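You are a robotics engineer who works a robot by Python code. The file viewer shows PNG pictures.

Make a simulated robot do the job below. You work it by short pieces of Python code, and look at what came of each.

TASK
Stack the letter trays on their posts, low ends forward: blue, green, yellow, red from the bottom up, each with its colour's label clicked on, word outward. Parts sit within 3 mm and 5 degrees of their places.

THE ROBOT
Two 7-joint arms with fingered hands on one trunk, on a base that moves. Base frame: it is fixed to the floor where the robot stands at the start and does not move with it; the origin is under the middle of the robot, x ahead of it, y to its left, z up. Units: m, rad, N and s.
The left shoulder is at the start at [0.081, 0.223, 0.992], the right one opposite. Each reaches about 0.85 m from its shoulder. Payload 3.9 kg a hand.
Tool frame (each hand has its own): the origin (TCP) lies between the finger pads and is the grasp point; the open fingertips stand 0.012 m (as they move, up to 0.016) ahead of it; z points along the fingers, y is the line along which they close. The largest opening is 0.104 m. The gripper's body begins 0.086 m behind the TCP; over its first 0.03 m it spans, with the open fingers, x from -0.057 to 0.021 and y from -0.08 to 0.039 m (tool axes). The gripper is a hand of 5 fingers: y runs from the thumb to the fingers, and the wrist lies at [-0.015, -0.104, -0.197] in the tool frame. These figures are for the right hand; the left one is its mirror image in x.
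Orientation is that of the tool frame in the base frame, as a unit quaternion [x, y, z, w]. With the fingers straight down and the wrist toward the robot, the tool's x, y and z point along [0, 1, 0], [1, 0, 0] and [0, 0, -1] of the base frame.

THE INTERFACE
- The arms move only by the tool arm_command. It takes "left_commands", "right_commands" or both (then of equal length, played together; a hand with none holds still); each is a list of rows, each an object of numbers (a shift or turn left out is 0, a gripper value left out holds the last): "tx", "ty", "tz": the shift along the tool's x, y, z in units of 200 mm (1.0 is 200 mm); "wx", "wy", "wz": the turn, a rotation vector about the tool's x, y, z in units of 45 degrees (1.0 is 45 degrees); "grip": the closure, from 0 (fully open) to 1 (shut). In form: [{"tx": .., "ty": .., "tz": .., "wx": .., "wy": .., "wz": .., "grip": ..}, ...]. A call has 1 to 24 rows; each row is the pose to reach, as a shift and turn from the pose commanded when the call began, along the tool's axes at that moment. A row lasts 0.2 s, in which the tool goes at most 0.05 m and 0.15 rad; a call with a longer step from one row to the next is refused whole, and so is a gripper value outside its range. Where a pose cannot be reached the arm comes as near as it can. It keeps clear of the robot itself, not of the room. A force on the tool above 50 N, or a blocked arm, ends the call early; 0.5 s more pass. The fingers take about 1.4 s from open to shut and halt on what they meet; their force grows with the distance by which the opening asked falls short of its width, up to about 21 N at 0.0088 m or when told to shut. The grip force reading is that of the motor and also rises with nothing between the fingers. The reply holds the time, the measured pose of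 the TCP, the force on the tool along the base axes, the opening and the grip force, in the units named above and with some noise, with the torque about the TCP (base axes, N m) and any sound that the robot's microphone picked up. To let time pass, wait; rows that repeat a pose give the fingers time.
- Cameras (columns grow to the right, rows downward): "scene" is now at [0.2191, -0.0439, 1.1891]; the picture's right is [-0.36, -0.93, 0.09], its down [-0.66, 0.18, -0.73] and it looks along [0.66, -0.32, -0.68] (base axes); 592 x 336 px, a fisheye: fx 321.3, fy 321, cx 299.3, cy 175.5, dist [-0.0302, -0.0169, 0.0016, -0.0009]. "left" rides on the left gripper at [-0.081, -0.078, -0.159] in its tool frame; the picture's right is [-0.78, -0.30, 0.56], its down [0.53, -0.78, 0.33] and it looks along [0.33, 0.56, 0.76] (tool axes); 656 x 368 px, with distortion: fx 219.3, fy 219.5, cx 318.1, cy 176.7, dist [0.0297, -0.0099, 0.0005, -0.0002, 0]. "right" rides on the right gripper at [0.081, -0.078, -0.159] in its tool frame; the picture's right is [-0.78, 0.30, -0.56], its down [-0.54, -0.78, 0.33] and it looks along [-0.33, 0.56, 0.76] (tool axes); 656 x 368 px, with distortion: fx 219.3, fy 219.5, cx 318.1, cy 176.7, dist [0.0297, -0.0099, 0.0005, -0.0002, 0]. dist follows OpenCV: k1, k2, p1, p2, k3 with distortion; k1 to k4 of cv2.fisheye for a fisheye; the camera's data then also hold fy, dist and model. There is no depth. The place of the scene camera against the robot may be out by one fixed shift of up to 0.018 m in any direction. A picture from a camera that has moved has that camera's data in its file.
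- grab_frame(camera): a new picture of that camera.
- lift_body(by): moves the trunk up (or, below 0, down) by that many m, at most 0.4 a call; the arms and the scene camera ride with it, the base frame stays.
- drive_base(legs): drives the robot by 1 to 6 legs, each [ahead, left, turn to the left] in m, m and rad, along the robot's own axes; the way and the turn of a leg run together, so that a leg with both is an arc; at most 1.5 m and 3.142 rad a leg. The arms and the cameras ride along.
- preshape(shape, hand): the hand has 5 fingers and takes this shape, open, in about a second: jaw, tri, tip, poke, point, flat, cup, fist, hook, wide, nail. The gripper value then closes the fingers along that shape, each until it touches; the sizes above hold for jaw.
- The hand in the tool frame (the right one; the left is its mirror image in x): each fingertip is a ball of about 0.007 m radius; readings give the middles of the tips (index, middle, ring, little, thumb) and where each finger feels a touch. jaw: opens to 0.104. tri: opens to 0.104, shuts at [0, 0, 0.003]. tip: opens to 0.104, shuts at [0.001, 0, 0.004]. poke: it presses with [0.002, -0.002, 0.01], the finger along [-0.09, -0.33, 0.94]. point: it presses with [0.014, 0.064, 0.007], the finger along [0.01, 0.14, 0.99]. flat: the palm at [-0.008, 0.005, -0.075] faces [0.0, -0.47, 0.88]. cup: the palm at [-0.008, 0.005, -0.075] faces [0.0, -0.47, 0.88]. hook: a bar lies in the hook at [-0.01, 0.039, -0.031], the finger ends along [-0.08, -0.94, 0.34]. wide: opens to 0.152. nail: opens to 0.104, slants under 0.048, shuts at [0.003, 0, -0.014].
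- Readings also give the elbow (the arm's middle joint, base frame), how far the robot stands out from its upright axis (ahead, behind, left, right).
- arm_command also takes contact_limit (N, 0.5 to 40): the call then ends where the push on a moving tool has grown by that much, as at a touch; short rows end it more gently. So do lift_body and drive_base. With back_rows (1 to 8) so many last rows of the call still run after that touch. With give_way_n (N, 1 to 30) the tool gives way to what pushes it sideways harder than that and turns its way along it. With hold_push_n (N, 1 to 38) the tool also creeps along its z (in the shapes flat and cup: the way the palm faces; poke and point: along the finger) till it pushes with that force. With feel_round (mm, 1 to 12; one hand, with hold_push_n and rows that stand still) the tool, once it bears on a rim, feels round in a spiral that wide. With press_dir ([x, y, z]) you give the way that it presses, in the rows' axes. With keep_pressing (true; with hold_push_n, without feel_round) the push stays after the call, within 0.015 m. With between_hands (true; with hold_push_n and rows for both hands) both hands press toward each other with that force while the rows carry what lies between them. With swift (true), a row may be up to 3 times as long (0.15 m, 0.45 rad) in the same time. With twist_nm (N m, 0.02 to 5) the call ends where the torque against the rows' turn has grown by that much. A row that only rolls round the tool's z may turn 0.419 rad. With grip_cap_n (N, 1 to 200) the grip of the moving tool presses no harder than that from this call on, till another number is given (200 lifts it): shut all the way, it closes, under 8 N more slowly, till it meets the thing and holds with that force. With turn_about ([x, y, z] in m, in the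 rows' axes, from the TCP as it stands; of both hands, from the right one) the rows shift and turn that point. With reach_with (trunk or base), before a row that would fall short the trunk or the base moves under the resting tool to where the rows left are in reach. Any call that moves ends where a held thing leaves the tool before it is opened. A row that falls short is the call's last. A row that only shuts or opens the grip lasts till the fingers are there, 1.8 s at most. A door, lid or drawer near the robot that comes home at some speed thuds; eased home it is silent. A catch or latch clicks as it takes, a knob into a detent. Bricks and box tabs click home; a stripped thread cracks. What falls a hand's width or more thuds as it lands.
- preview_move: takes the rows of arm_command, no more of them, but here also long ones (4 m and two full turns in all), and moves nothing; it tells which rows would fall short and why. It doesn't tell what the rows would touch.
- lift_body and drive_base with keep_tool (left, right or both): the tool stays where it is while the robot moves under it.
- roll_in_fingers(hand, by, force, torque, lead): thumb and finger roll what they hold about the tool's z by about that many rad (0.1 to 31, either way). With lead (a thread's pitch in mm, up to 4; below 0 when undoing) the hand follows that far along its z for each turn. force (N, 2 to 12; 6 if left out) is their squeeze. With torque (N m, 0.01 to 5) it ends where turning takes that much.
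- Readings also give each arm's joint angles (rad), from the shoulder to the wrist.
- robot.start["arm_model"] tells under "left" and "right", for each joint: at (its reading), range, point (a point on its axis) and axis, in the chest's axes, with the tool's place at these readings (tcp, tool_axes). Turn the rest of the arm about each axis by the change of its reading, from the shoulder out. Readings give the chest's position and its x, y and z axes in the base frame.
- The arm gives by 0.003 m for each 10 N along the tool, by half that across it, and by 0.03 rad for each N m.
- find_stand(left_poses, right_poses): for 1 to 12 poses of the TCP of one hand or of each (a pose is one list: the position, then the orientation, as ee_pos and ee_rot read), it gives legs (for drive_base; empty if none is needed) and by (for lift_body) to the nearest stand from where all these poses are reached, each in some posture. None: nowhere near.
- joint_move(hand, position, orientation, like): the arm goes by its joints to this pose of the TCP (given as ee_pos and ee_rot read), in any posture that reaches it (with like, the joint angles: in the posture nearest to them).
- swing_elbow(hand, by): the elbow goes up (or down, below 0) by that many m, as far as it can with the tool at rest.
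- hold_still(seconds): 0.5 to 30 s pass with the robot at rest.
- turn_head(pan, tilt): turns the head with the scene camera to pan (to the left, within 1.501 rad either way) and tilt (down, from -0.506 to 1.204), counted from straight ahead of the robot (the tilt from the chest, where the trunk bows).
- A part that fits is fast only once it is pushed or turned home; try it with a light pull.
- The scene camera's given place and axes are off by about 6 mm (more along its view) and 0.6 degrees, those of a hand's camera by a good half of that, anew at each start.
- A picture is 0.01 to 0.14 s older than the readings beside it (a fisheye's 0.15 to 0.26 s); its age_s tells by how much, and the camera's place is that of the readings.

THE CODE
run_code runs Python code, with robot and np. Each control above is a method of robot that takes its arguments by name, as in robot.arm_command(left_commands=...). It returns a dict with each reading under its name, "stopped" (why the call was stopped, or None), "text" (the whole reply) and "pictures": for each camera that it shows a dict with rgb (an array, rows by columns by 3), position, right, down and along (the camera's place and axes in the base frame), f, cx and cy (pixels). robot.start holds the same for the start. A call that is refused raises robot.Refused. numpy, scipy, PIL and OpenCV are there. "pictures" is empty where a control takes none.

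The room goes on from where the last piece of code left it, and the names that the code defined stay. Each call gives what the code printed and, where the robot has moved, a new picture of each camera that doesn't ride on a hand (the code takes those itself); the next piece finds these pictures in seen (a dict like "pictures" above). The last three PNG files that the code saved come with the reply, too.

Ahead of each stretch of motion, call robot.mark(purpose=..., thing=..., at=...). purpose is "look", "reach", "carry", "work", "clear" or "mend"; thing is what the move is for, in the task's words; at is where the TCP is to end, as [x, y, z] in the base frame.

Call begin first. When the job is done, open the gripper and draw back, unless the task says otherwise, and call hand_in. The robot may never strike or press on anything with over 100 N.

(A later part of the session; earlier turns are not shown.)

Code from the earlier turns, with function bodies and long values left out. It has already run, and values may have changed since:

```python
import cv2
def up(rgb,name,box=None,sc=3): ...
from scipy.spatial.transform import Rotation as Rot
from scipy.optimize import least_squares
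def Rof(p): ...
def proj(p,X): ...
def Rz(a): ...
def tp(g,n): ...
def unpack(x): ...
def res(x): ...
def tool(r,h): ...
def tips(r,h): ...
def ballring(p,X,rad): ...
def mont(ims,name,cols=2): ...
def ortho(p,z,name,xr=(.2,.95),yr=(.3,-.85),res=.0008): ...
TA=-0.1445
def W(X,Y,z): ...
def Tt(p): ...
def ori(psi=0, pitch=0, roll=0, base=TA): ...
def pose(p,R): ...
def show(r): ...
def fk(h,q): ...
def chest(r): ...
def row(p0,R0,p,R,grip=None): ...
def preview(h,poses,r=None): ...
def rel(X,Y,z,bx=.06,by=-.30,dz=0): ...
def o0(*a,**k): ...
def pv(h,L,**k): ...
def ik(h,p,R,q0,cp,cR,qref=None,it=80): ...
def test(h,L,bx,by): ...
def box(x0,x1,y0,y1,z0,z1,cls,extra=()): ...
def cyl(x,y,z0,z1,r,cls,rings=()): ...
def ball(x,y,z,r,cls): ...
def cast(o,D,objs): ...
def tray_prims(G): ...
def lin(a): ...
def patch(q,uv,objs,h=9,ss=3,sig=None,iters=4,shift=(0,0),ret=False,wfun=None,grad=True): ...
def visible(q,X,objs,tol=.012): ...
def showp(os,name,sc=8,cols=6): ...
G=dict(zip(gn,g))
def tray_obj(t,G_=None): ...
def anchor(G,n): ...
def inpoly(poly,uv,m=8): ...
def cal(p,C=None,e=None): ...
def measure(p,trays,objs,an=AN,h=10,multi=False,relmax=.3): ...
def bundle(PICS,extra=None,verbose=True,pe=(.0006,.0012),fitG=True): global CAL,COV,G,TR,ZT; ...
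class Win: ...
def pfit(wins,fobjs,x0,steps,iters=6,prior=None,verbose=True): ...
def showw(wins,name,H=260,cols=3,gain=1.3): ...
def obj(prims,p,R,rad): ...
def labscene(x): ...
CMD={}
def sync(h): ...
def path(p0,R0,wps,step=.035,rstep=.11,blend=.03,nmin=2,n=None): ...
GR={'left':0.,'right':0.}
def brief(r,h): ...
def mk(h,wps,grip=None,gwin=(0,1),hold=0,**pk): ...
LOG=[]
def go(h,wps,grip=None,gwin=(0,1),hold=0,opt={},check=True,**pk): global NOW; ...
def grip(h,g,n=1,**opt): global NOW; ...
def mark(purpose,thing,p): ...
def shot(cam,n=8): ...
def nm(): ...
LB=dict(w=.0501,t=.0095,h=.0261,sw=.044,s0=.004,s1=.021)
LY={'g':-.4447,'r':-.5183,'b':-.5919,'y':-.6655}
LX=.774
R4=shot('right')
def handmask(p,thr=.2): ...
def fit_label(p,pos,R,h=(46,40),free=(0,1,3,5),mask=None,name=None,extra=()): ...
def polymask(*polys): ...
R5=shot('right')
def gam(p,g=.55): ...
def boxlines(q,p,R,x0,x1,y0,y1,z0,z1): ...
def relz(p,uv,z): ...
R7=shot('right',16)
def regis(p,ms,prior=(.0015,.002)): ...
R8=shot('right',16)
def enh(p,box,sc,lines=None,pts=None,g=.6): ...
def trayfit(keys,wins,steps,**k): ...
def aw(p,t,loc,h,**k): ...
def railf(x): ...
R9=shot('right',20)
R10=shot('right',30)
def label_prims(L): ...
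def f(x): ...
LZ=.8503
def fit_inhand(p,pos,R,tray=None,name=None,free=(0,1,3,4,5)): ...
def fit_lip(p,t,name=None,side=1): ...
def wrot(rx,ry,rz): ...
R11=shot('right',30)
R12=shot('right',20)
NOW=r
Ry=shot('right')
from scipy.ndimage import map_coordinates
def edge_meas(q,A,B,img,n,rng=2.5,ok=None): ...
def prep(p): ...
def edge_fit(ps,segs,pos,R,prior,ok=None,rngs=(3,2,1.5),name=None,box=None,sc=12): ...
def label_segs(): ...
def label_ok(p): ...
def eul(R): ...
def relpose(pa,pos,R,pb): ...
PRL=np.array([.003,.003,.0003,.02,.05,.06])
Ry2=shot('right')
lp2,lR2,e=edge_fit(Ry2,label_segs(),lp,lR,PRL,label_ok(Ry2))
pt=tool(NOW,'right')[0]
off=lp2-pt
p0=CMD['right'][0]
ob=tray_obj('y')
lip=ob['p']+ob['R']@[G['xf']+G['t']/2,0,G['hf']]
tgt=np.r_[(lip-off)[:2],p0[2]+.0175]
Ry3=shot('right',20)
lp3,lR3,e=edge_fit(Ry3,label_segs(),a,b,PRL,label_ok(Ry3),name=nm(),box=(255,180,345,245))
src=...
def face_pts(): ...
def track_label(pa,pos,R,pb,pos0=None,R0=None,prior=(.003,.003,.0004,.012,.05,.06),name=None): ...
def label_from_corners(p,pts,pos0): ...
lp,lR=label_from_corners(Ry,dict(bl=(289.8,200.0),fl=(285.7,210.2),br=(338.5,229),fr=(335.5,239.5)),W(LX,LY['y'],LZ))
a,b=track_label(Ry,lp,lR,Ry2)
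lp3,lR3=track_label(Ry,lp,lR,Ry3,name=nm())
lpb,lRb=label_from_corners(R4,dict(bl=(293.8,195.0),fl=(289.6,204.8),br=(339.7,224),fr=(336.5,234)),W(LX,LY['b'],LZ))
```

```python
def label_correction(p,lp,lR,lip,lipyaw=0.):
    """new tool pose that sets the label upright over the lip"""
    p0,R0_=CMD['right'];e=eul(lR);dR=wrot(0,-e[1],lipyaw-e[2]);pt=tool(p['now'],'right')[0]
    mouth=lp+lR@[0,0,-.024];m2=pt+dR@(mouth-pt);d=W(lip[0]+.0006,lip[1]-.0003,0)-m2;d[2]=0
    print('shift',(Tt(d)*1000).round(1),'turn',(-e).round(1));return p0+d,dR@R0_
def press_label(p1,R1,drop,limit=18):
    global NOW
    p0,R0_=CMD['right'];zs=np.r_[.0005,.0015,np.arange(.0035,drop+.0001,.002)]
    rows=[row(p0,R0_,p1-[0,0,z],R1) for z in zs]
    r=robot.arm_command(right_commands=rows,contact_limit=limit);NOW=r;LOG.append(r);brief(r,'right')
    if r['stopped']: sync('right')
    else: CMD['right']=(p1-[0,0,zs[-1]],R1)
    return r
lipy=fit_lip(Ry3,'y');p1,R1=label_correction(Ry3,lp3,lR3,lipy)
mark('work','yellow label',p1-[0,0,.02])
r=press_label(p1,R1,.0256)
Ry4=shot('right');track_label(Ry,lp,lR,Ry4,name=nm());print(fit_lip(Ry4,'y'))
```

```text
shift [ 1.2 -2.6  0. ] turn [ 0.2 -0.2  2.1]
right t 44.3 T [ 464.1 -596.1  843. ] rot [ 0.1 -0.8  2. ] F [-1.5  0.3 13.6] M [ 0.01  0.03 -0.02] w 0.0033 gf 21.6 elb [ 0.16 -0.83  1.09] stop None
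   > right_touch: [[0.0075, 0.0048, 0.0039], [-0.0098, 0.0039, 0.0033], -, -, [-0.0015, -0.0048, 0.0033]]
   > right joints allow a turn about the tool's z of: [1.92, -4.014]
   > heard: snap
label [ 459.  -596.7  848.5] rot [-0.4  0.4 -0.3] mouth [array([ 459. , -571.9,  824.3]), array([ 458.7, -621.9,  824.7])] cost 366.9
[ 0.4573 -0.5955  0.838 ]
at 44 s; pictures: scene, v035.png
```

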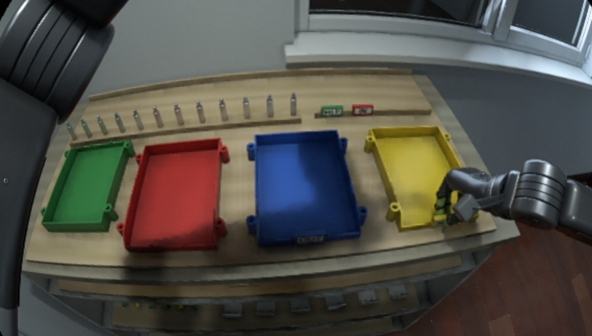

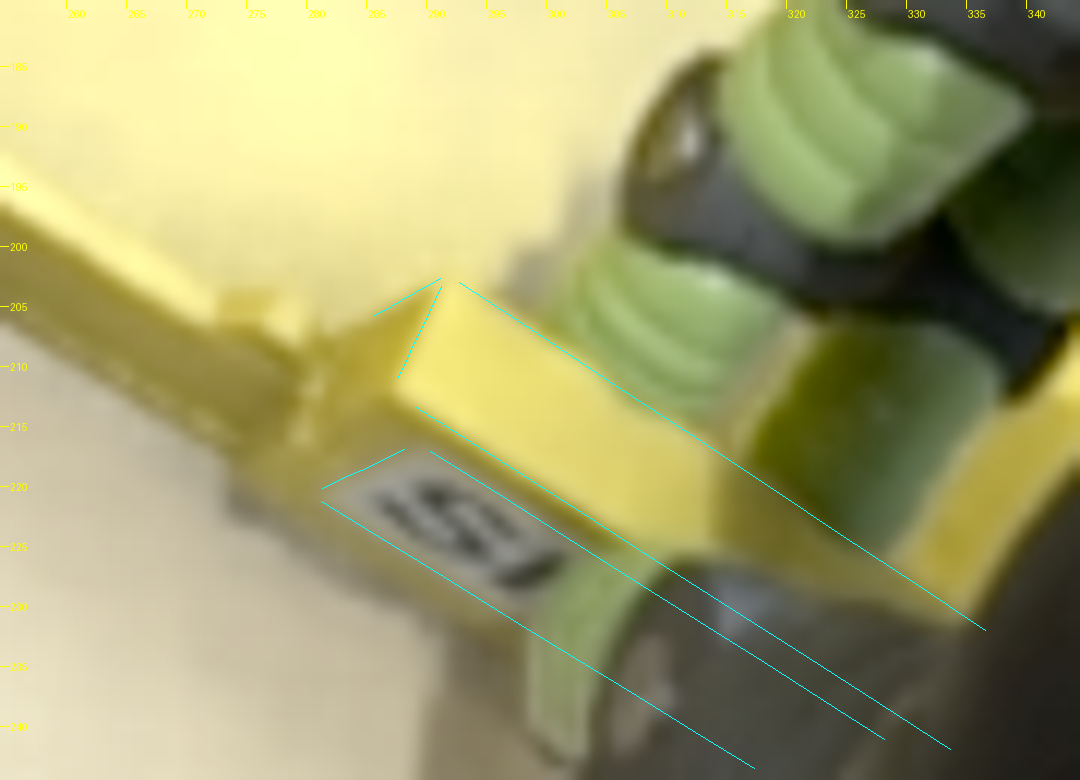

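```python
def pull_and_release(h,thing,up=.0025,g=.62,need=-.5):
    global NOW
    pc,Rc=CMD[h];pm=tool(NOW,h)[0];d=max(0,pm[2]-pc[2]);mark('work',thing,pm+[0,0,up])
    r=robot.arm_command(**{h+'_commands':[row(pc,Rc,pc+[0,0,z],Rc) for z in (d*.6,d+up,d+up,d+up)]});NOW=r;LOG.append(r);CMD[h]=(pc+[0,0,d+up],Rc);brief(r,h)
    if r[h+'_mean force'][2]>need: print('PULL FREED IT?');return False
    pc=CMD[h][0];mark('clear',thing,pm+[0,0,.05])
    r=robot.arm_command(**{h+'_commands':[row(pc,Rc,pc-[0,0,up],Rc),row(pc,Rc,pc-[0,0,up],Rc,g)]});NOW=r;LOG.append(r);CMD[h]=(pc-[0,0,up],Rc);GR[h]=g;brief(r,h);return True
if pull_and_release('right','yellow label'):
    sync('right');p0=CMD['right'][0];pg=W(LX+.0035,LY['r']+.0005,.8435)
    mark('reach','red label',pg)
    r=go('right',[(p0+[0,0,.045],ori(0)),(p0+W(.04,.01,.06),ori(0)),(pg+W(-.02,0,.05),ori(0)),(pg+[0,0,.03],ori(0)),(pg,ori(0))],blend=.02)
    Rr=shot('right');q=cal(Rr)
    enh(Rr,(265,185,345,250),14,lines=[proj(q,np.linspace(W(LX,LY['r'],LZ)+Rz(TA)@A,W(LX,LY['r'],LZ)+Rz(TA)@B,8)) for A,B,n in label_segs()[:3]]).save(nm())
```

```text
right t 45.4 T [ 463.6 -597.9  846.4] rot [ 0.  -0.3  2. ] F [ 0.9 -1.2 -1.4] M [ 0.03  0.   -0.02] w 0.003 gf 20.8 elb [ 0.15 -0.83  1.09] stop None
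   > left_mean force: [0.04, 0.1, -0.16]
   > right_mean force: [0.17, -0.16, -1.24]
   > right_touch: [[0.0082, 0.0054, 0.0038], [-0.0101, 0.0039, 0.0039], -, -, [-0.0016, -0.0055, 0.0028]]
   > right joints allow a turn about the tool's z of: [1.92, -3.84]
right t 47.5 T [ 464.  -597.8  843.5] rot [ 0.  -0.3  2. ] F [-0.2 -0.6 -0.1] M [-0.02  0.01 -0.01] w 0.0385 gf 0.2 elb [ 0.16 -0.84  1.09] stop None
   > right joints allow a turn about the tool's z of: [1.92, -3.84]
right t 50.8 T [ 778.9 -517.3  844.7] rot [-0.1  0.1  0. ] F [-0.3  0.2 -0.4] M [-0.01  0.04  0.01] w 0.0385 gf 0.1 elb [ 0.4  -0.66  1.04] stop None
   > right joints allow a turn about the tool's z of: [1.222, -0.873]
at 51 s; pictures: scene, v036.png
```

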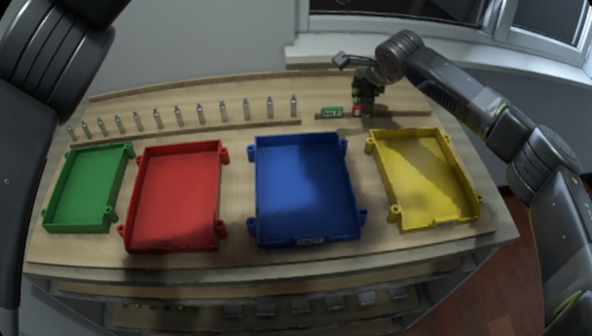

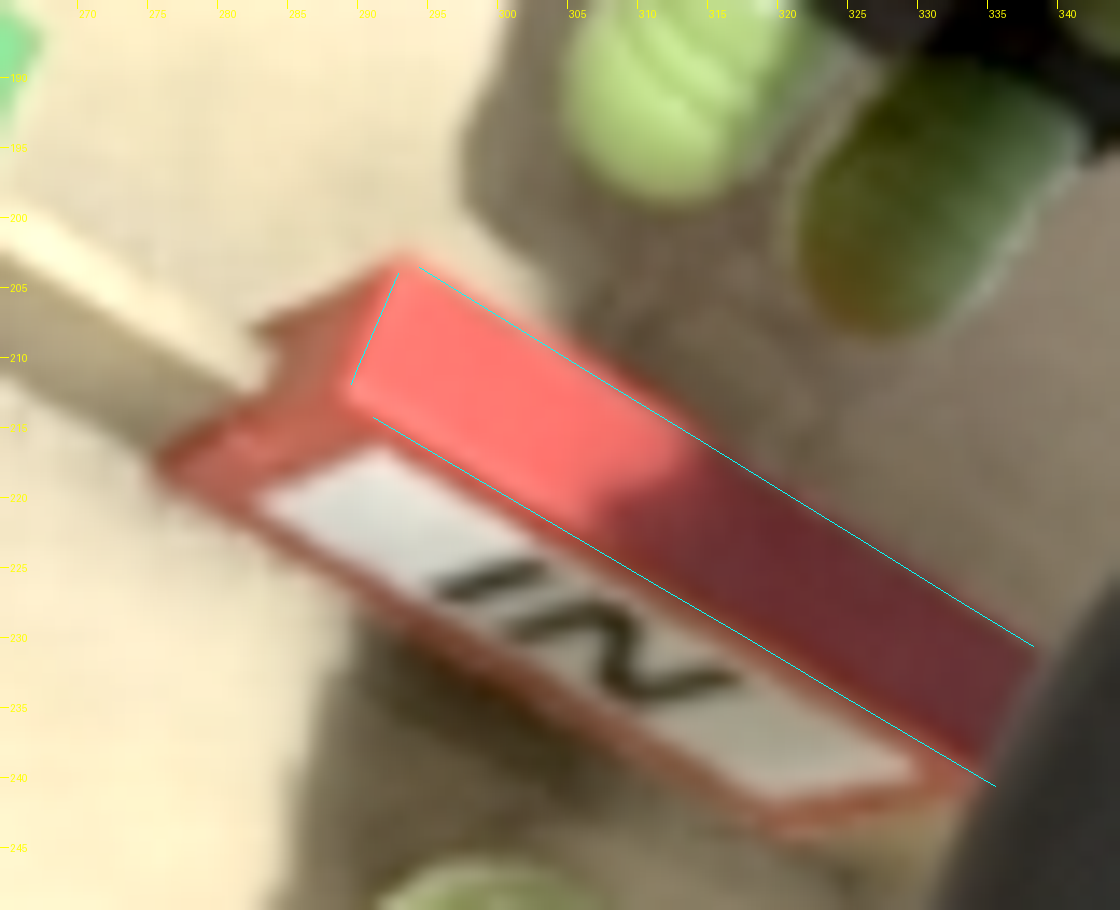

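```python
src=r'''
def go2(wl,wr,gl=None,gr=None,opt={},gwl=(0,1),gwr=(0,1),kl={},kr={},lagl=0,lagr=0):
    global NOW
    a=mk('left',wl,gl,gwl,**kl);b=mk('right',wr,gr,gwr,**kr)
    a=[row(*CMD['left'],*CMD['left'],None if gl is None else GR['left'])]*lagl+a;b=[row(*CMD['right'],*CMD['right'],None if gr is None else GR['right'])]*lagr+b
    n=max(len(a),len(b));a+=[a[-1]]*(n-len(a));b+=[b[-1]]*(n-len(b))
    t=robot.preview_move(left_commands=a,right_commands=b)['text']
    if not t.startswith('every row is in reach'): print('PREVIEW',n,t[:600]);raise RuntimeError('not in reach')
    r=robot.arm_command(left_commands=a,right_commands=b,**opt);NOW=r;LOG.append(r)
    for h,w,g in(('left',wl,gl),('right',wr,gr)):
        if g is not None: GR[h]=g
        if r['stopped']: sync(h)
        else: CMD[h]=(np.array(w[-1][0],float),np.array(w[-1][1]))
        brief(r,h)
    return r
'''
exec(src);open('lib8.py','w').write(src)
lp,lR=label_from_corners(Rr,dict(bl=(293.2,202.2),fl=(289,212.6),br=(339,230.3)),W(LX,LY['r'],LZ));print(Tt(lp))
r=grip('right',1.0)
Rr2=shot('right');lp2,lR2=track_label(Rr,lp,lR,Rr2)
off=lp2-tool(NOW,'right')[0];print(Tt(off))
mark('reach','post',W(.772,.208,.875))
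r=robot.preshape(shape='tri',hand='left');NOW=r;sync('left')
p0=CMD['right'][0];ob=tray_obj('r');lip=ob['p']+ob['R']@[G['xf']+G['t']/2,0,G['hf']]+W(.001,-.001,0)
tgt=np.r_[(lip-off)[:2],p0[2]+.0185]
wl=[(W(.66,-.05,1.1),ori(0)),(W(.76,.19,.98),ori(12)),(W(.772,.208,.94),ori(15))]
wr=[(p0+[0,0,.03],ori(0)),(p0+W(-.04,.02,.06),ori(0)),(tgt+W(.03,-.04,.045),ori(0)),(tgt+[0,0,.015],ori(0)),(tgt,ori(0))]
mark('carry','red label',tgt-[0,0,.02])
r=go2(wl,wr,gl=.6,kl=dict(step=.042),kr=dict(step=.036,blend=.02),lagr=2)
Rr3=shot('right',20);up(Rr3['rgb'],nm(),sc=2)
lp3,lR3=track_label(Rr,lp,lR,Rr3,*relpose(Rr2,lp2,lR2,Rr3),name=nm());lipr=fit_lip(Rr3,'r',nm());print(lipr)
```

```text
[-0.27  0.06 -0.29 -0.21  0.73  0.11] 0.7254621697937723
[ 0.7746 -0.5177  0.8503]
right t 53.0 T [ 779.9 -516.7  844.6] rot [0. 0. 0.] F [ 3.   0.3 -0.1] M [ 0.01 -0.03 -0.05] w 0.004 gf 20.7 elb [ 0.4  -0.66  1.04] stop None
   > left_mean force: [-0.03, -0.11, 0.09]
   > right_mean force: [1.29, -0.36, 0.04]
   > right_touch: [[0.0095, 0.0051, 0.0033], [-0.0093, 0.0053, 0.0048], -, -, [-0.0001, -0.0035, 0.0023]]
   > right joints allow a turn about the tool's z of: [1.222, -0.873]
   tips [[0.0088, 0.0093, 0.0032], [-0.0088, 0.0084, 0.0045], [-0.0256, -0.0074, -0.0608], [-0.0366, -0.0085, -0.0668], [-0.0003, -0.0086, 0.0033]]
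label [ 774.4 -519.5  847.8] rot [ 0.5 -0.4  0.8] mouth [array([ 774.2, -494.3,  824. ]), array([ 774.9, -544.2,  823.6])] cost 173.1
[-0.0055 -0.0028  0.0032]
left t 59.2 T [769.6 208.6 938.7] rot [ 0.1  0.4 14.8] F [1.  1.2 0.2] M [ 0.03 -0.04 -0.02] w 0.0419 gf 0.0 elb [0.37 0.15 1.1 ] stop None
   > right_touch: [[0.0086, 0.0051, 0.0036], [-0.009, 0.0045, 0.0044], -, -, [-0.0003, -0.0053, 0.0028]]
   > left joints allow a turn about the tool's z of: [0.349, -0.873]
   > right joints allow a turn about the tool's z of: [0.524, -2.967]
right t 59.2 T [ 462.9 -112.3  859.5] rot [-0.1  0.1  0. ] F [ 0.9  0.8 -0.4] M [ 0.02  0.04 -0.01] w 0.0038 gf 21.1 elb [ 0.43 -0.42  1.07] stop None
   > right_touch: [[0.0086, 0.0051, 0.0036], [-0.009, 0.0045, 0.0044], -, -, [-0.0003, -0.0053, 0.0028]]
   > left joints allow a turn about the tool's z of: [0.349, -0.873]
   > right joints allow a turn about the tool's z of: [0.524, -2.967]
label [ 456.9 -115.   865. ] rot [-0.9  0.8  1.4] mouth [array([455.9, -90.4, 840.6]), array([ 457.2, -140.3,  841.4])] cost 170.8
[ 0.4567 -0.1152  0.838 ]
at 59 s; pictures: scene, v037.png, v038.png, v039.png
```

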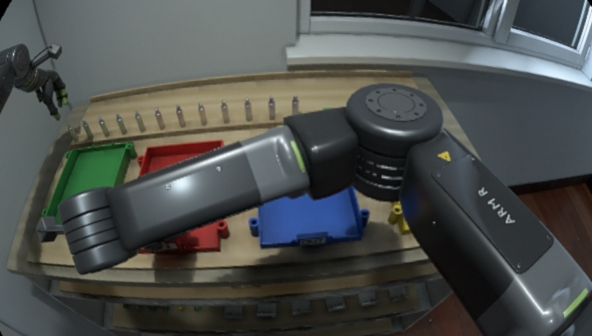

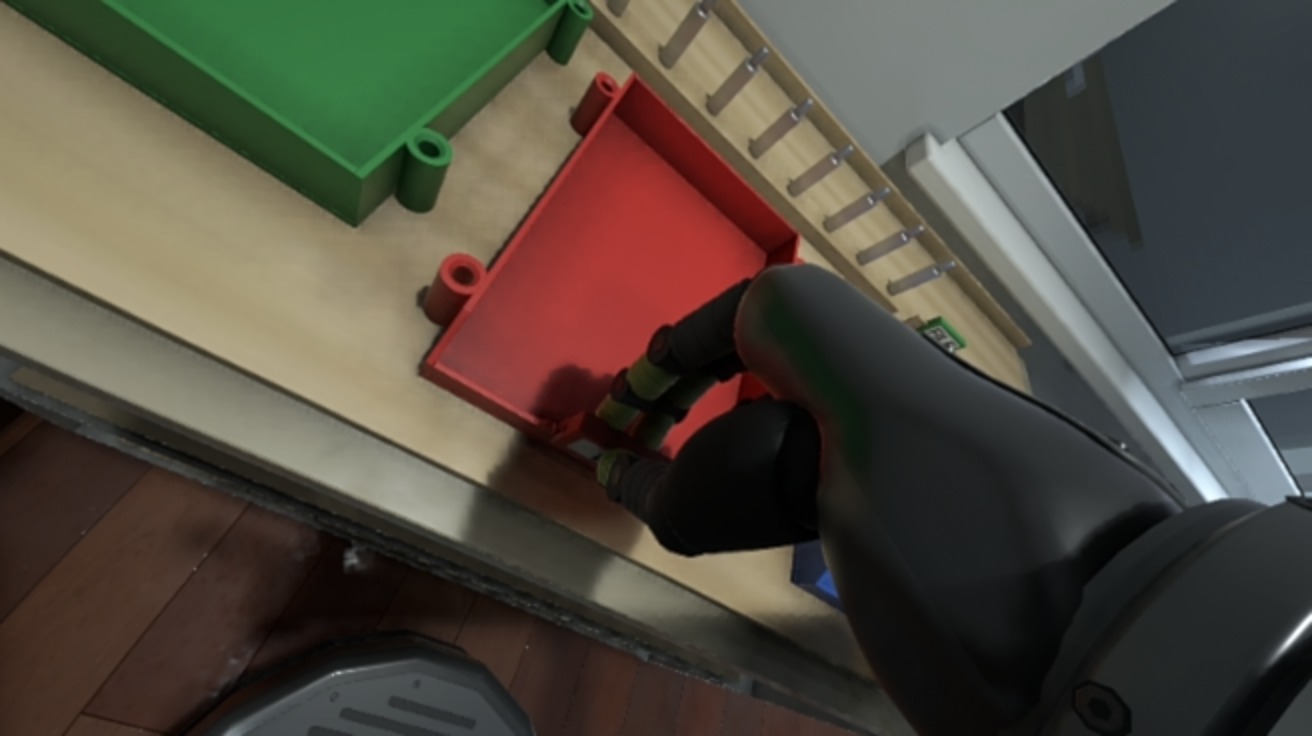

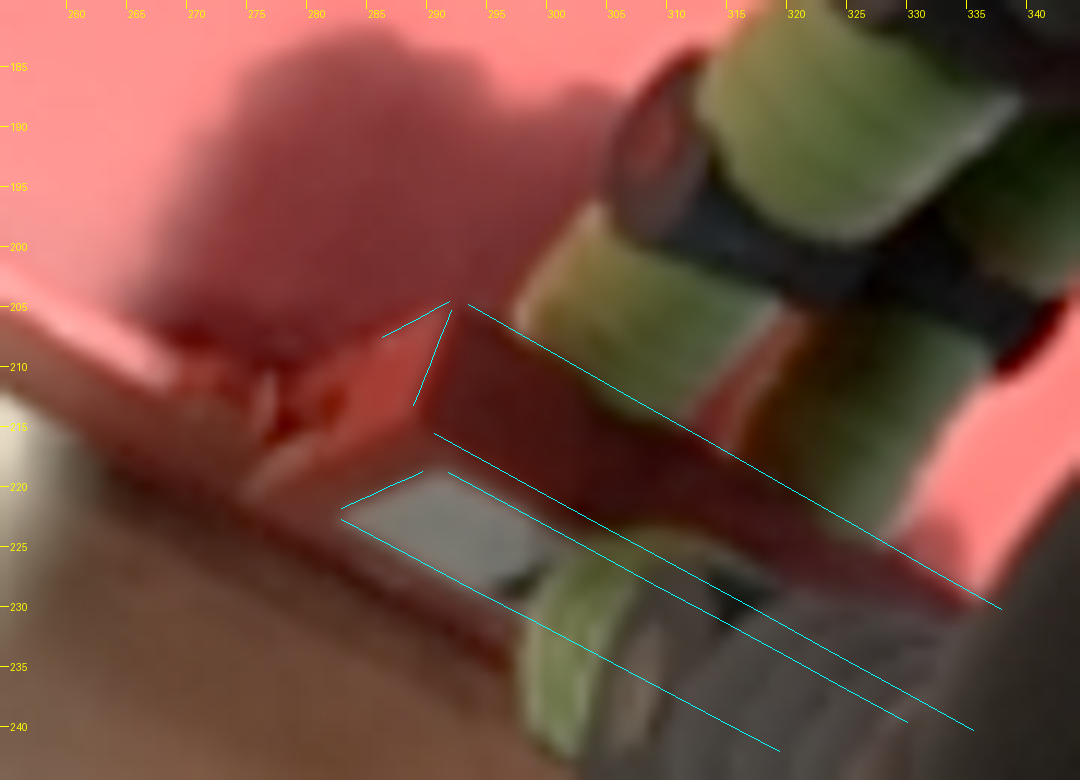

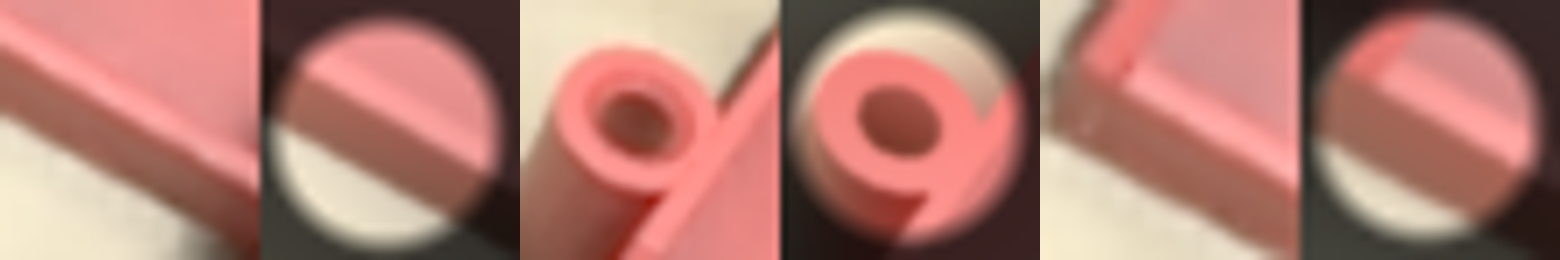

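```python
PZ=(.003,.003,.00003,.006,.05,.06)
lp2,lR2=track_label(Rr,lp,lR,Rr2,lp,lR,prior=PZ)
lp3,lR3=track_label(Rr,lp,lR,Rr3,*relpose(Rr2,lp2,lR2,Rr3),prior=PZ)
a,b=label_from_corners(Ry,dict(bl=(289.8,200.0),fl=(285.7,210.2),br=(338.5,229),fr=(335.5,239.5)),W(LX,LY['y'],LZ))
a2,b2=track_label(Ry,a,b,Ry2,a,b,prior=PZ);track_label(Ry,a,b,Ry3,*relpose(Ry2,a2,b2,Ry3),prior=PZ);track_label(Ry,a,b,Ry4,*relpose(Ry2,a2,b2,Ry4),prior=PZ)
a2,b2=track_label(R4,lpb,lRb,R5,lpb,lRb,prior=PZ)
for p in(R7,R8,R11,R12): track_label(R4,lpb,lRb,p,*relpose(R5,a2,b2,p),prior=PZ)
```

```text
label [ 773.4 -518.5  850.3] rot [ 0.7 -0.7  1. ] mouth [array([ 773.2, -493.2,  826.6]), array([ 774.1, -543.2,  826. ])] cost 185.2
label [ 455.7 -113.9  867.7] rot [-0.3  0.6  1.9] mouth [array([454.7, -89.1, 843.6]), array([ 456.3, -139.1,  843.9])] cost 171.9
[ 0.58  0.25  0.3   0.15 -0.77  0.09 -0.4  -0.4 ] 0.04114019586162478
label [ 774.  -664.9  850.3] rot [-0.8 -0.2  0.4] mouth [array([ 773.9, -640.3,  826. ]), array([ 774.3, -690.3,  826.6])] cost 292.1
label [ 456.8 -593.2  868.1] rot [-0.3  0.  -2.1] mouth [array([ 457.7, -568.3,  844. ]), array([ 455.8, -618.3,  844.2])] cost 267.0
label [ 458.5 -596.3  849.6] rot [-0.4  0.2 -0.2] mouth [array([ 458.5, -571.5,  825.4]), array([ 458.4, -621.5,  825.8])] cost 370.6
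label [ 774.6 -591.6  850.3] rot [ 0.1  0.3 -0.1] mouth [array([ 774.5, -566.6,  826.4]), array([ 774.4, -616.6,  826.2])] cost 236.5
label [ 456.4 -355.   860.7] rot [-0.2  2.8  0.2] mouth [array([ 455.2, -330.1,  836.7]), array([ 455.3, -380.1,  836.8])] cost 186.2
label [ 457.9 -354.   861. ] rot [ 0.9  3.7 -0.4] mouth [array([ 456.6, -328.6,  837.4]), array([ 456.2, -378.6,  836.6])] cost 303.8
label [ 458.8 -353.6  862.5] rot [1.6 2.2 0.5] mouth [array([ 457.6, -328. ,  839.3]), array([ 458. , -377.9,  837.9])] cost 324.0
label [ 457.6 -353.7  848.1] rot [ 0.7  0.5 -0.6] mouth [array([ 457.6, -328.4,  824.4]), array([ 457.1, -378.4,  823.8])] cost 197.0
at 59 s; pictures: none, as the robot has not moved
```

```python
p1,R1=label_correction(Rr3,lp3,lR3,lipr+[.0004,-.0007,0])
mark('work','red label',p1-[0,0,.019])
r=press_label(p1,R1,.0256)
Rr4=shot('right');track_label(Rr,lp,lR,Rr4,*relpose(Rr2,lp2,lR2,Rr4),prior=PZ,name=nm());print(fit_lip(Rr4,'r'))
L10=shot('left',12);up(L10['rgb'],nm(),sc=2.5)
```

```text
shift [ 2.1 -2.4  0. ] turn [ 0.3 -0.6 -1.9]
right t 62.0 T [ 466.9 -114.9  854.3] rot [ 0.1 -0.8 -2.1] F [1.3 1.5 2.2] M [-0.01 -0.01  0.03] w 0.0045 gf 20.6 elb [ 0.43 -0.42  1.06] stop stopped in row 12 (right hand): the force on the tool changed by as much as was asked; the commanded pose now lies on the row's line, as far along as the tool got
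   > right_touch: [[0.0094, 0.0056, 0.0039], [-0.0081, 0.0062, 0.0039], -, -, [-0.0004, -0.0025, 0.0025]]
   > right joints allow a turn about the tool's z of: [0.524, -3.142]
   > stopped in row 12 (right hand): the force on the tool changed by as much as was asked; the commanded pose now lies on the row's line, as far along as the tool got
label [ 463.1 -116.2  860.2] rot [ 1.7  9.4 -0.1] mouth [array([459.3, -90.5, 837.2]), array([ 459.1, -140.4,  835.7])] cost 315.4
[ 0.4554 -0.1148  0.838 ]
at 62 s; pictures: scene, v040.png, v041.png
```

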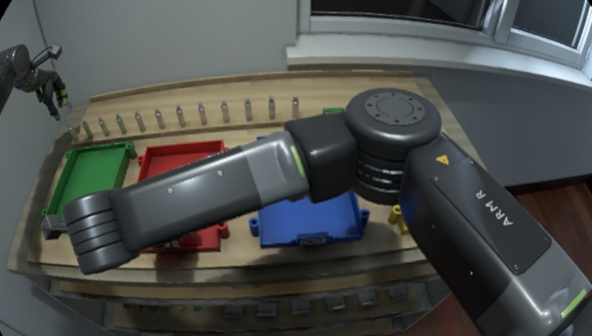

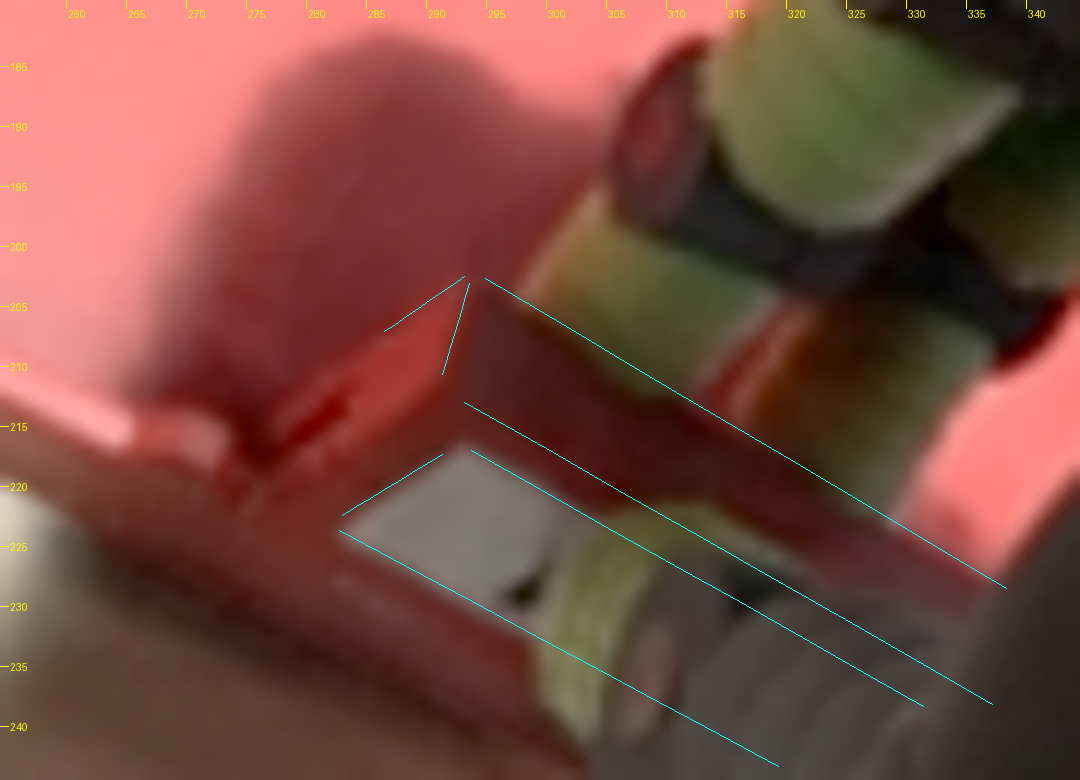

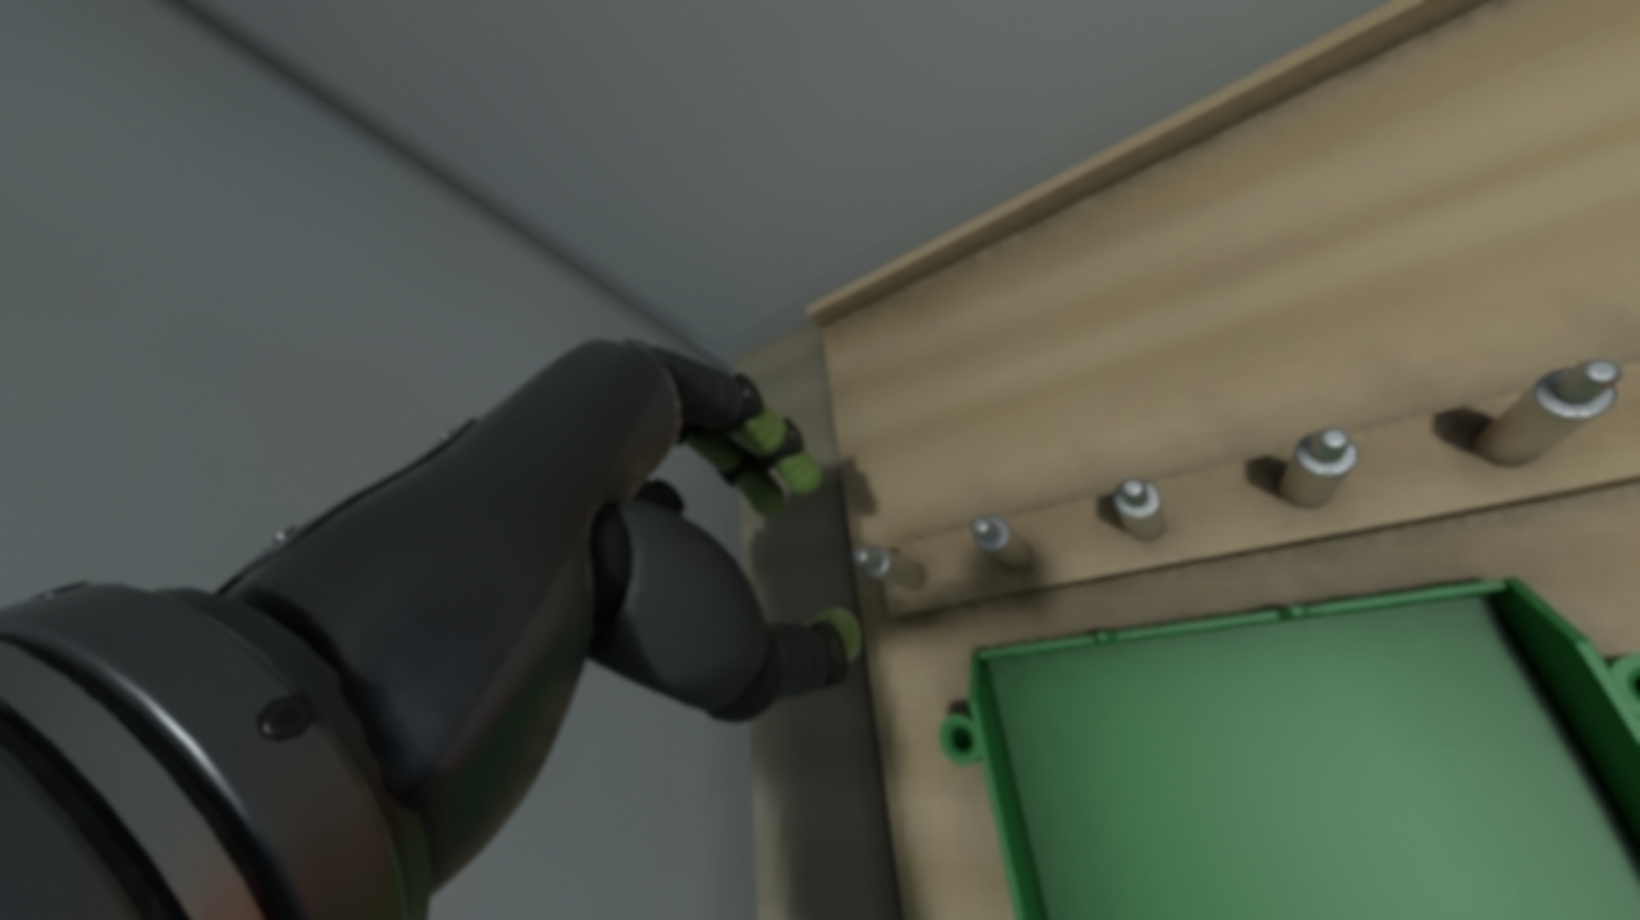

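```python
p0,R0_=CMD['right'];mark('mend','red label',p0+W(-.002,0,.005))
r=go('right',[(p0+W(-.0015,0,.005),R0_)],hold=1,check=False)
print(r['right_joint angles'])
Rr5=shot('right',16);a,b=relpose(Rr4,W(.4631,-.1162,.8602),wrot(1,9,0)@Rz(TA),Rr5);lp5,lR5=track_label(Rr,lp,lR,Rr5,a,b,prior=PZ,name=nm());lipr=fit_lip(Rr5,'r');print(lipr)
```

```text
right t 62.8 T [ 464.4 -115.3  857.4] rot [ 0.  -0.6 -2. ] F [-0.2  0.1  0.2] M [-0.01 -0.01 -0.03] w 0.0041 gf 21.0 elb [ 0.43 -0.42  1.07] stop None
   > right_touch: [[0.0085, 0.0059, 0.0038], [-0.009, 0.0065, 0.0038], -, -, [-0.0001, -0.0021, 0.0021]]
   > right joints allow a turn about the tool's z of: [0.524, -3.142]
[1.55, -0.202, -1.644, 1.679, 0.822, -1.754, 1.878]
label [ 460.3 -116.6  863. ] rot [1.9 8.6 0.9] mouth [array([456.4, -90.9, 840.1]), array([ 457. , -140.9,  838.4])] cost 346.6
[ 0.4557 -0.1145  0.838 ]
at 63 s; pictures: scene, v042.png
```

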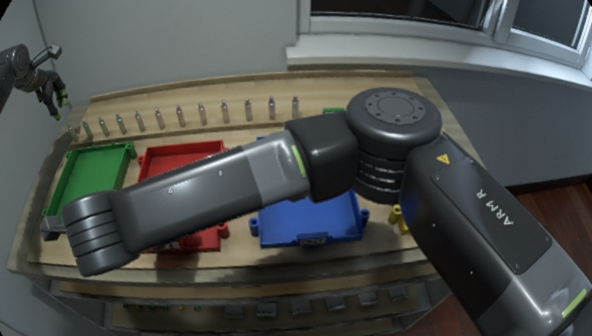

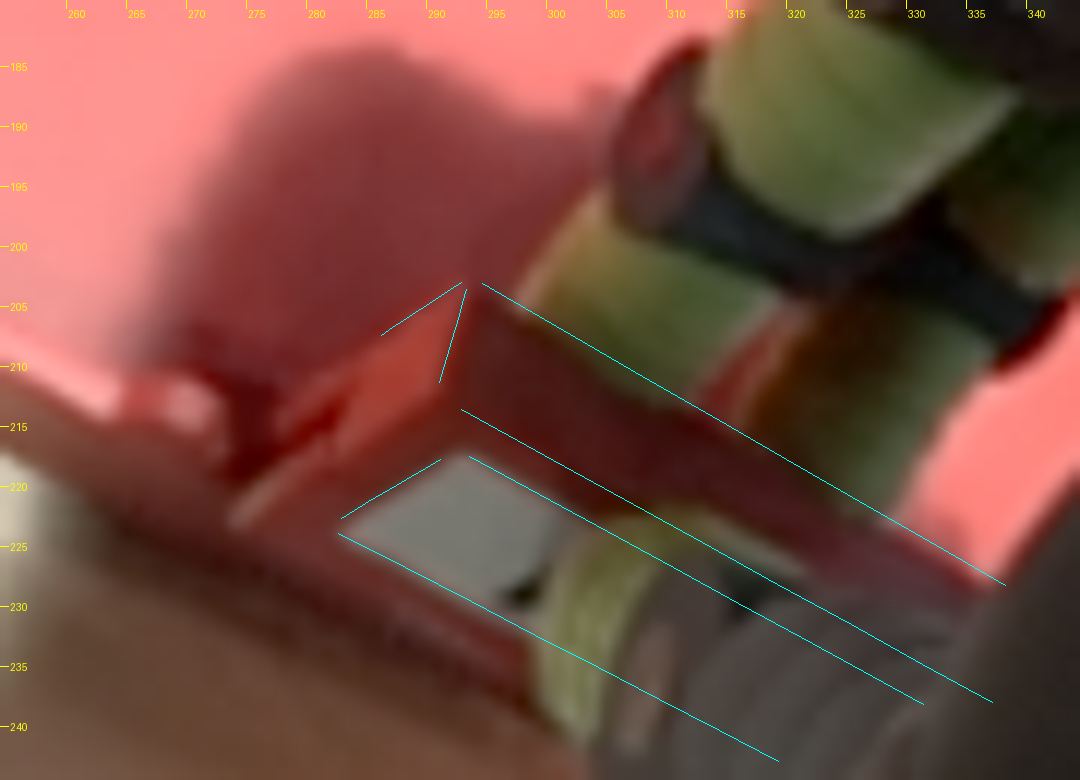

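```python
p1,R1=label_correction(Rr5,lp5,lR5,lipr+[.0002,-.0007,0])
r=go('right',[(p1+[0,0,-.0005],R1)],hold=1,rstep=.06)
Rr6=shot('right',16);a,b=relpose(Rr5,lp5,lR5,Rr6);lp6,lR6=track_label(Rr,lp,lR,Rr6,a,b,prior=PZ,name=nm());lipr=fit_lip(Rr6,'r');print(lipr)
```

```text
shift [-3.   0.3  0. ] turn [-1.9 -8.6 -0.9]
right t 64.1 T [ 461.4 -115.6  858. ] rot [-0.3 -8.7 -2.5] F [ 0.7 -0.3 -0.6] M [-0.01 -0.03 -0.01] w 0.0045 gf 21.0 elb [ 0.42 -0.41  1.06] stop None
   > right_touch: [[0.0093, 0.0059, 0.0041], [-0.0085, 0.0059, 0.0044], -, -, [-0.0005, -0.0021, 0.0029]]
   > right joints allow a turn about the tool's z of: [0.524, -3.316]
label [ 456.  -117.9  864.4] rot [ 1.7  0.2 -0.1] mouth [array([455.9, -92.2, 841.1]), array([ 455.8, -142.2,  839.7])] cost 221.6
[ 0.4551 -0.1161  0.838 ]
at 64 s; pictures: scene, v043.png
```

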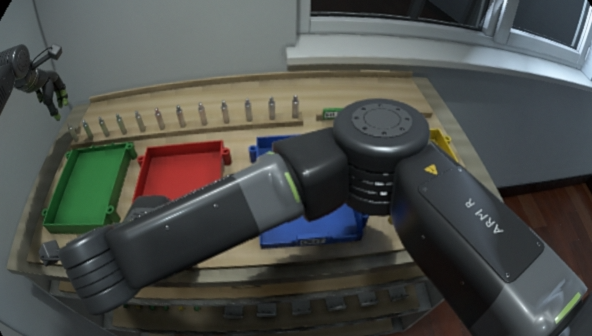

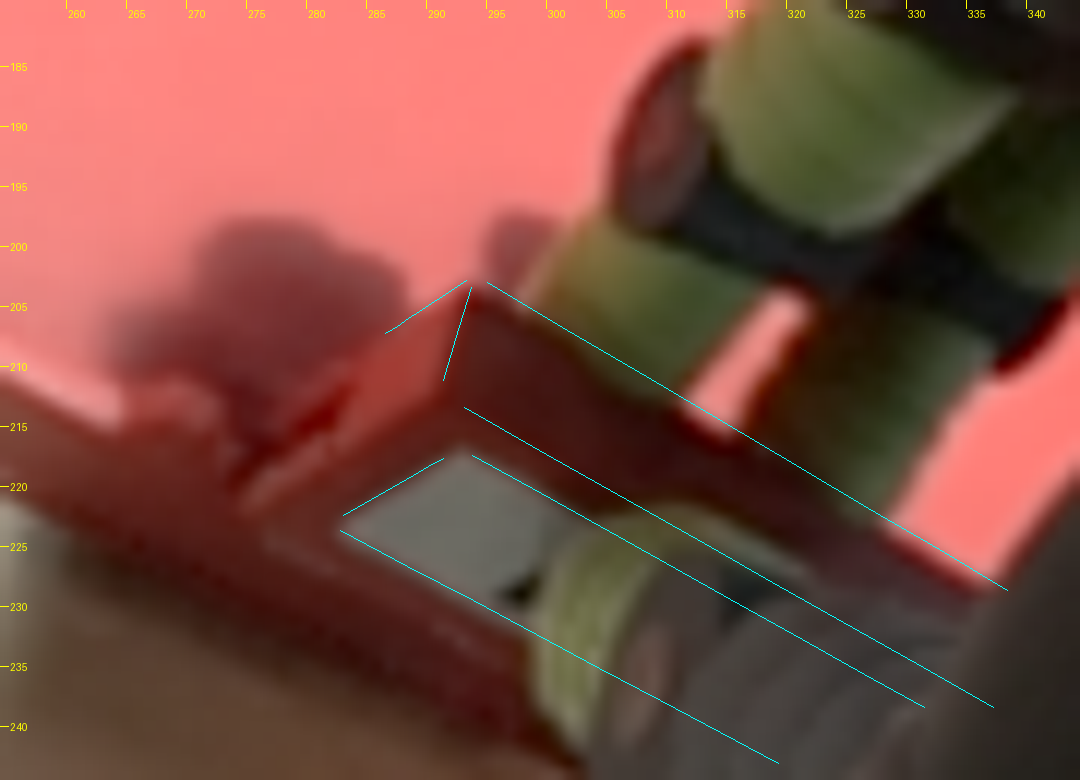

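```python
def seat_label(thing,top_z,seat_z=.8488):
    global NOW
    p0,R0_=CMD['right'];drop=top_z-seat_z;z0=tool(NOW,'right')[0][2];mark('work',thing,p0-[0,0,drop])
    zs=np.arange(.002,drop-.004,.002)
    r=robot.arm_command(right_commands=[row(p0,R0_,p0-[0,0,z],R0_) for z in zs],contact_limit=6);NOW=r;LOG.append(r);brief(r,'right')
    if r['stopped']: sync('right')
    else: CMD['right']=(p0-[0,0,zs[-1]],R0_)
    left=drop-(z0-tool(NOW,'right')[0][2]);print('left to go',left)
    if left>.0095: print('not entered');return False
    p0,R0_=CMD['right'];zs=np.arange(.002,left+.0071,.002)
    r=robot.arm_command(right_commands=[row(p0,R0_,p0-[0,0,z],R0_) for z in zs],contact_limit=20);NOW=r;LOG.append(r);brief(r,'right')
    if r['stopped']: sync('right')
    else: CMD['right']=(p0-[0,0,zs[-1]],R0_)
    return True
ok=seat_label('red label',.8644)
Rr7=shot('right');track_label(Rr,lp,lR,Rr7,*relpose(Rr6,lp6,lR6,Rr7),prior=PZ,name=nm());print(fit_lip(Rr7,'r'))
```

```text
right t 65.5 T [ 460.7 -113.6  854.7] rot [ 0.1 -8.9 -2.6] F [-0.6  0.4  1.2] M [-0.01 -0.01  0.  ] w 0.0046 gf 21.0 elb [ 0.42 -0.41  1.04] stop stopped in row 5 (right hand): the force on the tool changed by as much as was asked; the commanded pose now lies on the row's line, as far along as the tool got
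   > right_touch: [[0.009, 0.0053, 0.0039], [-0.0089, 0.0068, 0.0042], -, -, [0.0001, -0.0032, 0.0018]]
   > right joints allow a turn about the tool's z of: [0.524, -3.316]
   > stopped in row 5 (right hand): the force on the tool changed by as much as was asked; the commanded pose now lies on the row's line, as far along as the tool got
left to go 0.012299999999999978
not entered
label [ 455.  -116.4  861.5] rot [ 1.4 -0.1 -1. ] mouth [array([455.4, -90.8, 838.1]), array([ 454.5, -140.8,  836.9])] cost 212.5
[ 0.4545 -0.1148  0.838 ]
at 66 s; pictures: scene, v044.png
```

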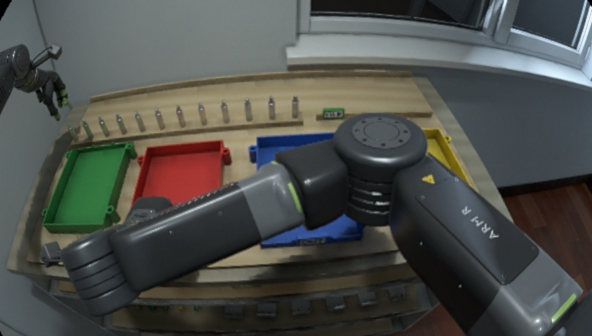

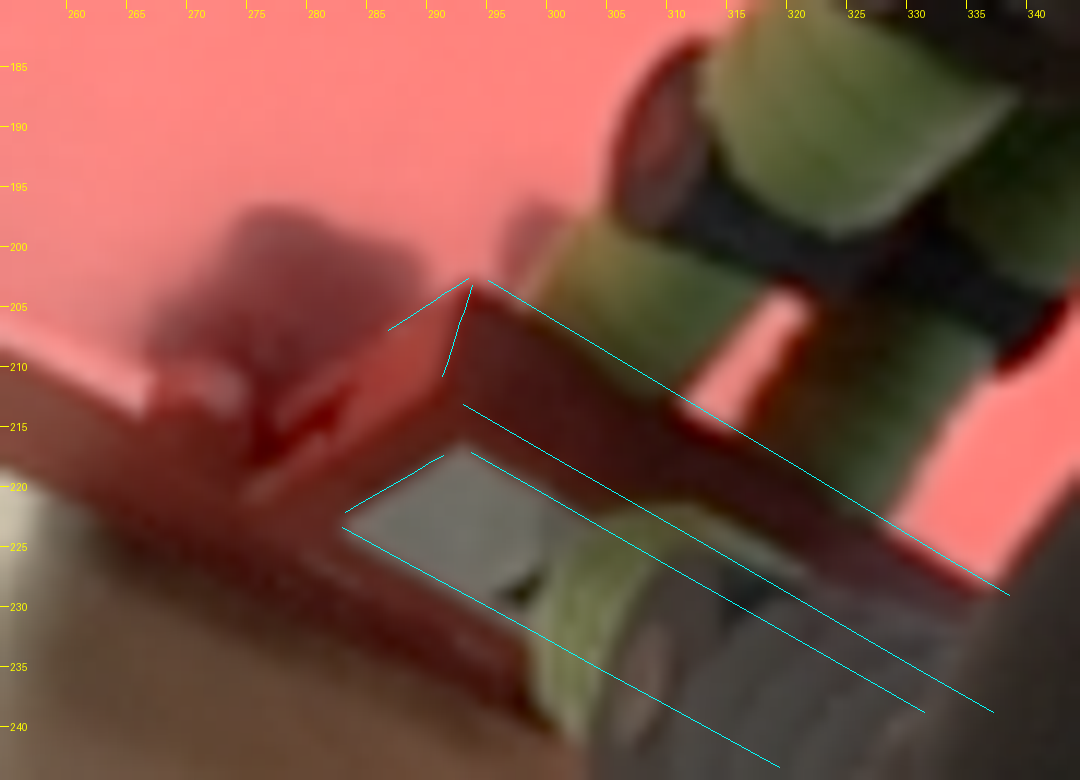

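```python
Rr7b=shot('right',40)
def ov(p,lp_,lR_,lip,b=(258,200,298,236),sc=20):
    q=cal(p);t=LB['t']/2;w=LB['w']/2;h=LB['h'];c=W(*lip)
    prof=np.array([(t,w,0),(t,w,-h),(.002,w,-h),(.002,w,-.012),(-.002,w,-.012),(-.002,w,-h),(-t,w,-h),(-t,w,0),(t,w,0)])@lR_.T+lp_
    L=[proj(q,prof),proj(q,np.linspace(lp_+lR_@[-t,w,-h],lp_+lR_@[-t,0,-h],5))]+[proj(q,np.linspace(c+W(s*.00145,.07,0),c+W(s*.00145,.025,0),5)) for s in(1,-1)]
    return [enh(p,b,sc,lines=L),enh(p,b,sc)]
a,b=track_label(Rr,lp,lR,Rr7b,*relpose(Rr6,lp6,lR6,Rr7b),prior=PZ);lp7,lR7=a,b
ims=ov(Rr7b,a,b,fit_lip(Rr7b,'r'))
a2,b2=track_label(R4,lpb,lRb,R5,lpb,lRb,prior=PZ);a,b=track_label(R4,lpb,lRb,R11,*relpose(R5,a2,b2,R11),prior=PZ)
ims+=ov(R11,a,b,fit_lip(R11,'b'),b=(258,194,298,230))
mont(ims,nm())
```

```text
label [ 454.9 -116.4  861.5] rot [ 1.5 -0.1 -1.1] mouth [array([455.4, -90.8, 838.2]), array([ 454.5, -140.8,  836.9])] cost 213.6
label [ 774.6 -591.6  850.3] rot [ 0.1  0.3 -0.1] mouth [array([ 774.5, -566.6,  826.4]), array([ 774.4, -616.6,  826.2])] cost 236.5
label [ 458.8 -353.6  862.5] rot [1.6 2.2 0.5] mouth [array([ 457.6, -328. ,  839.3]), array([ 458. , -377.9,  837.9])] cost 324.0
at 66 s; pictures: v045.png
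```

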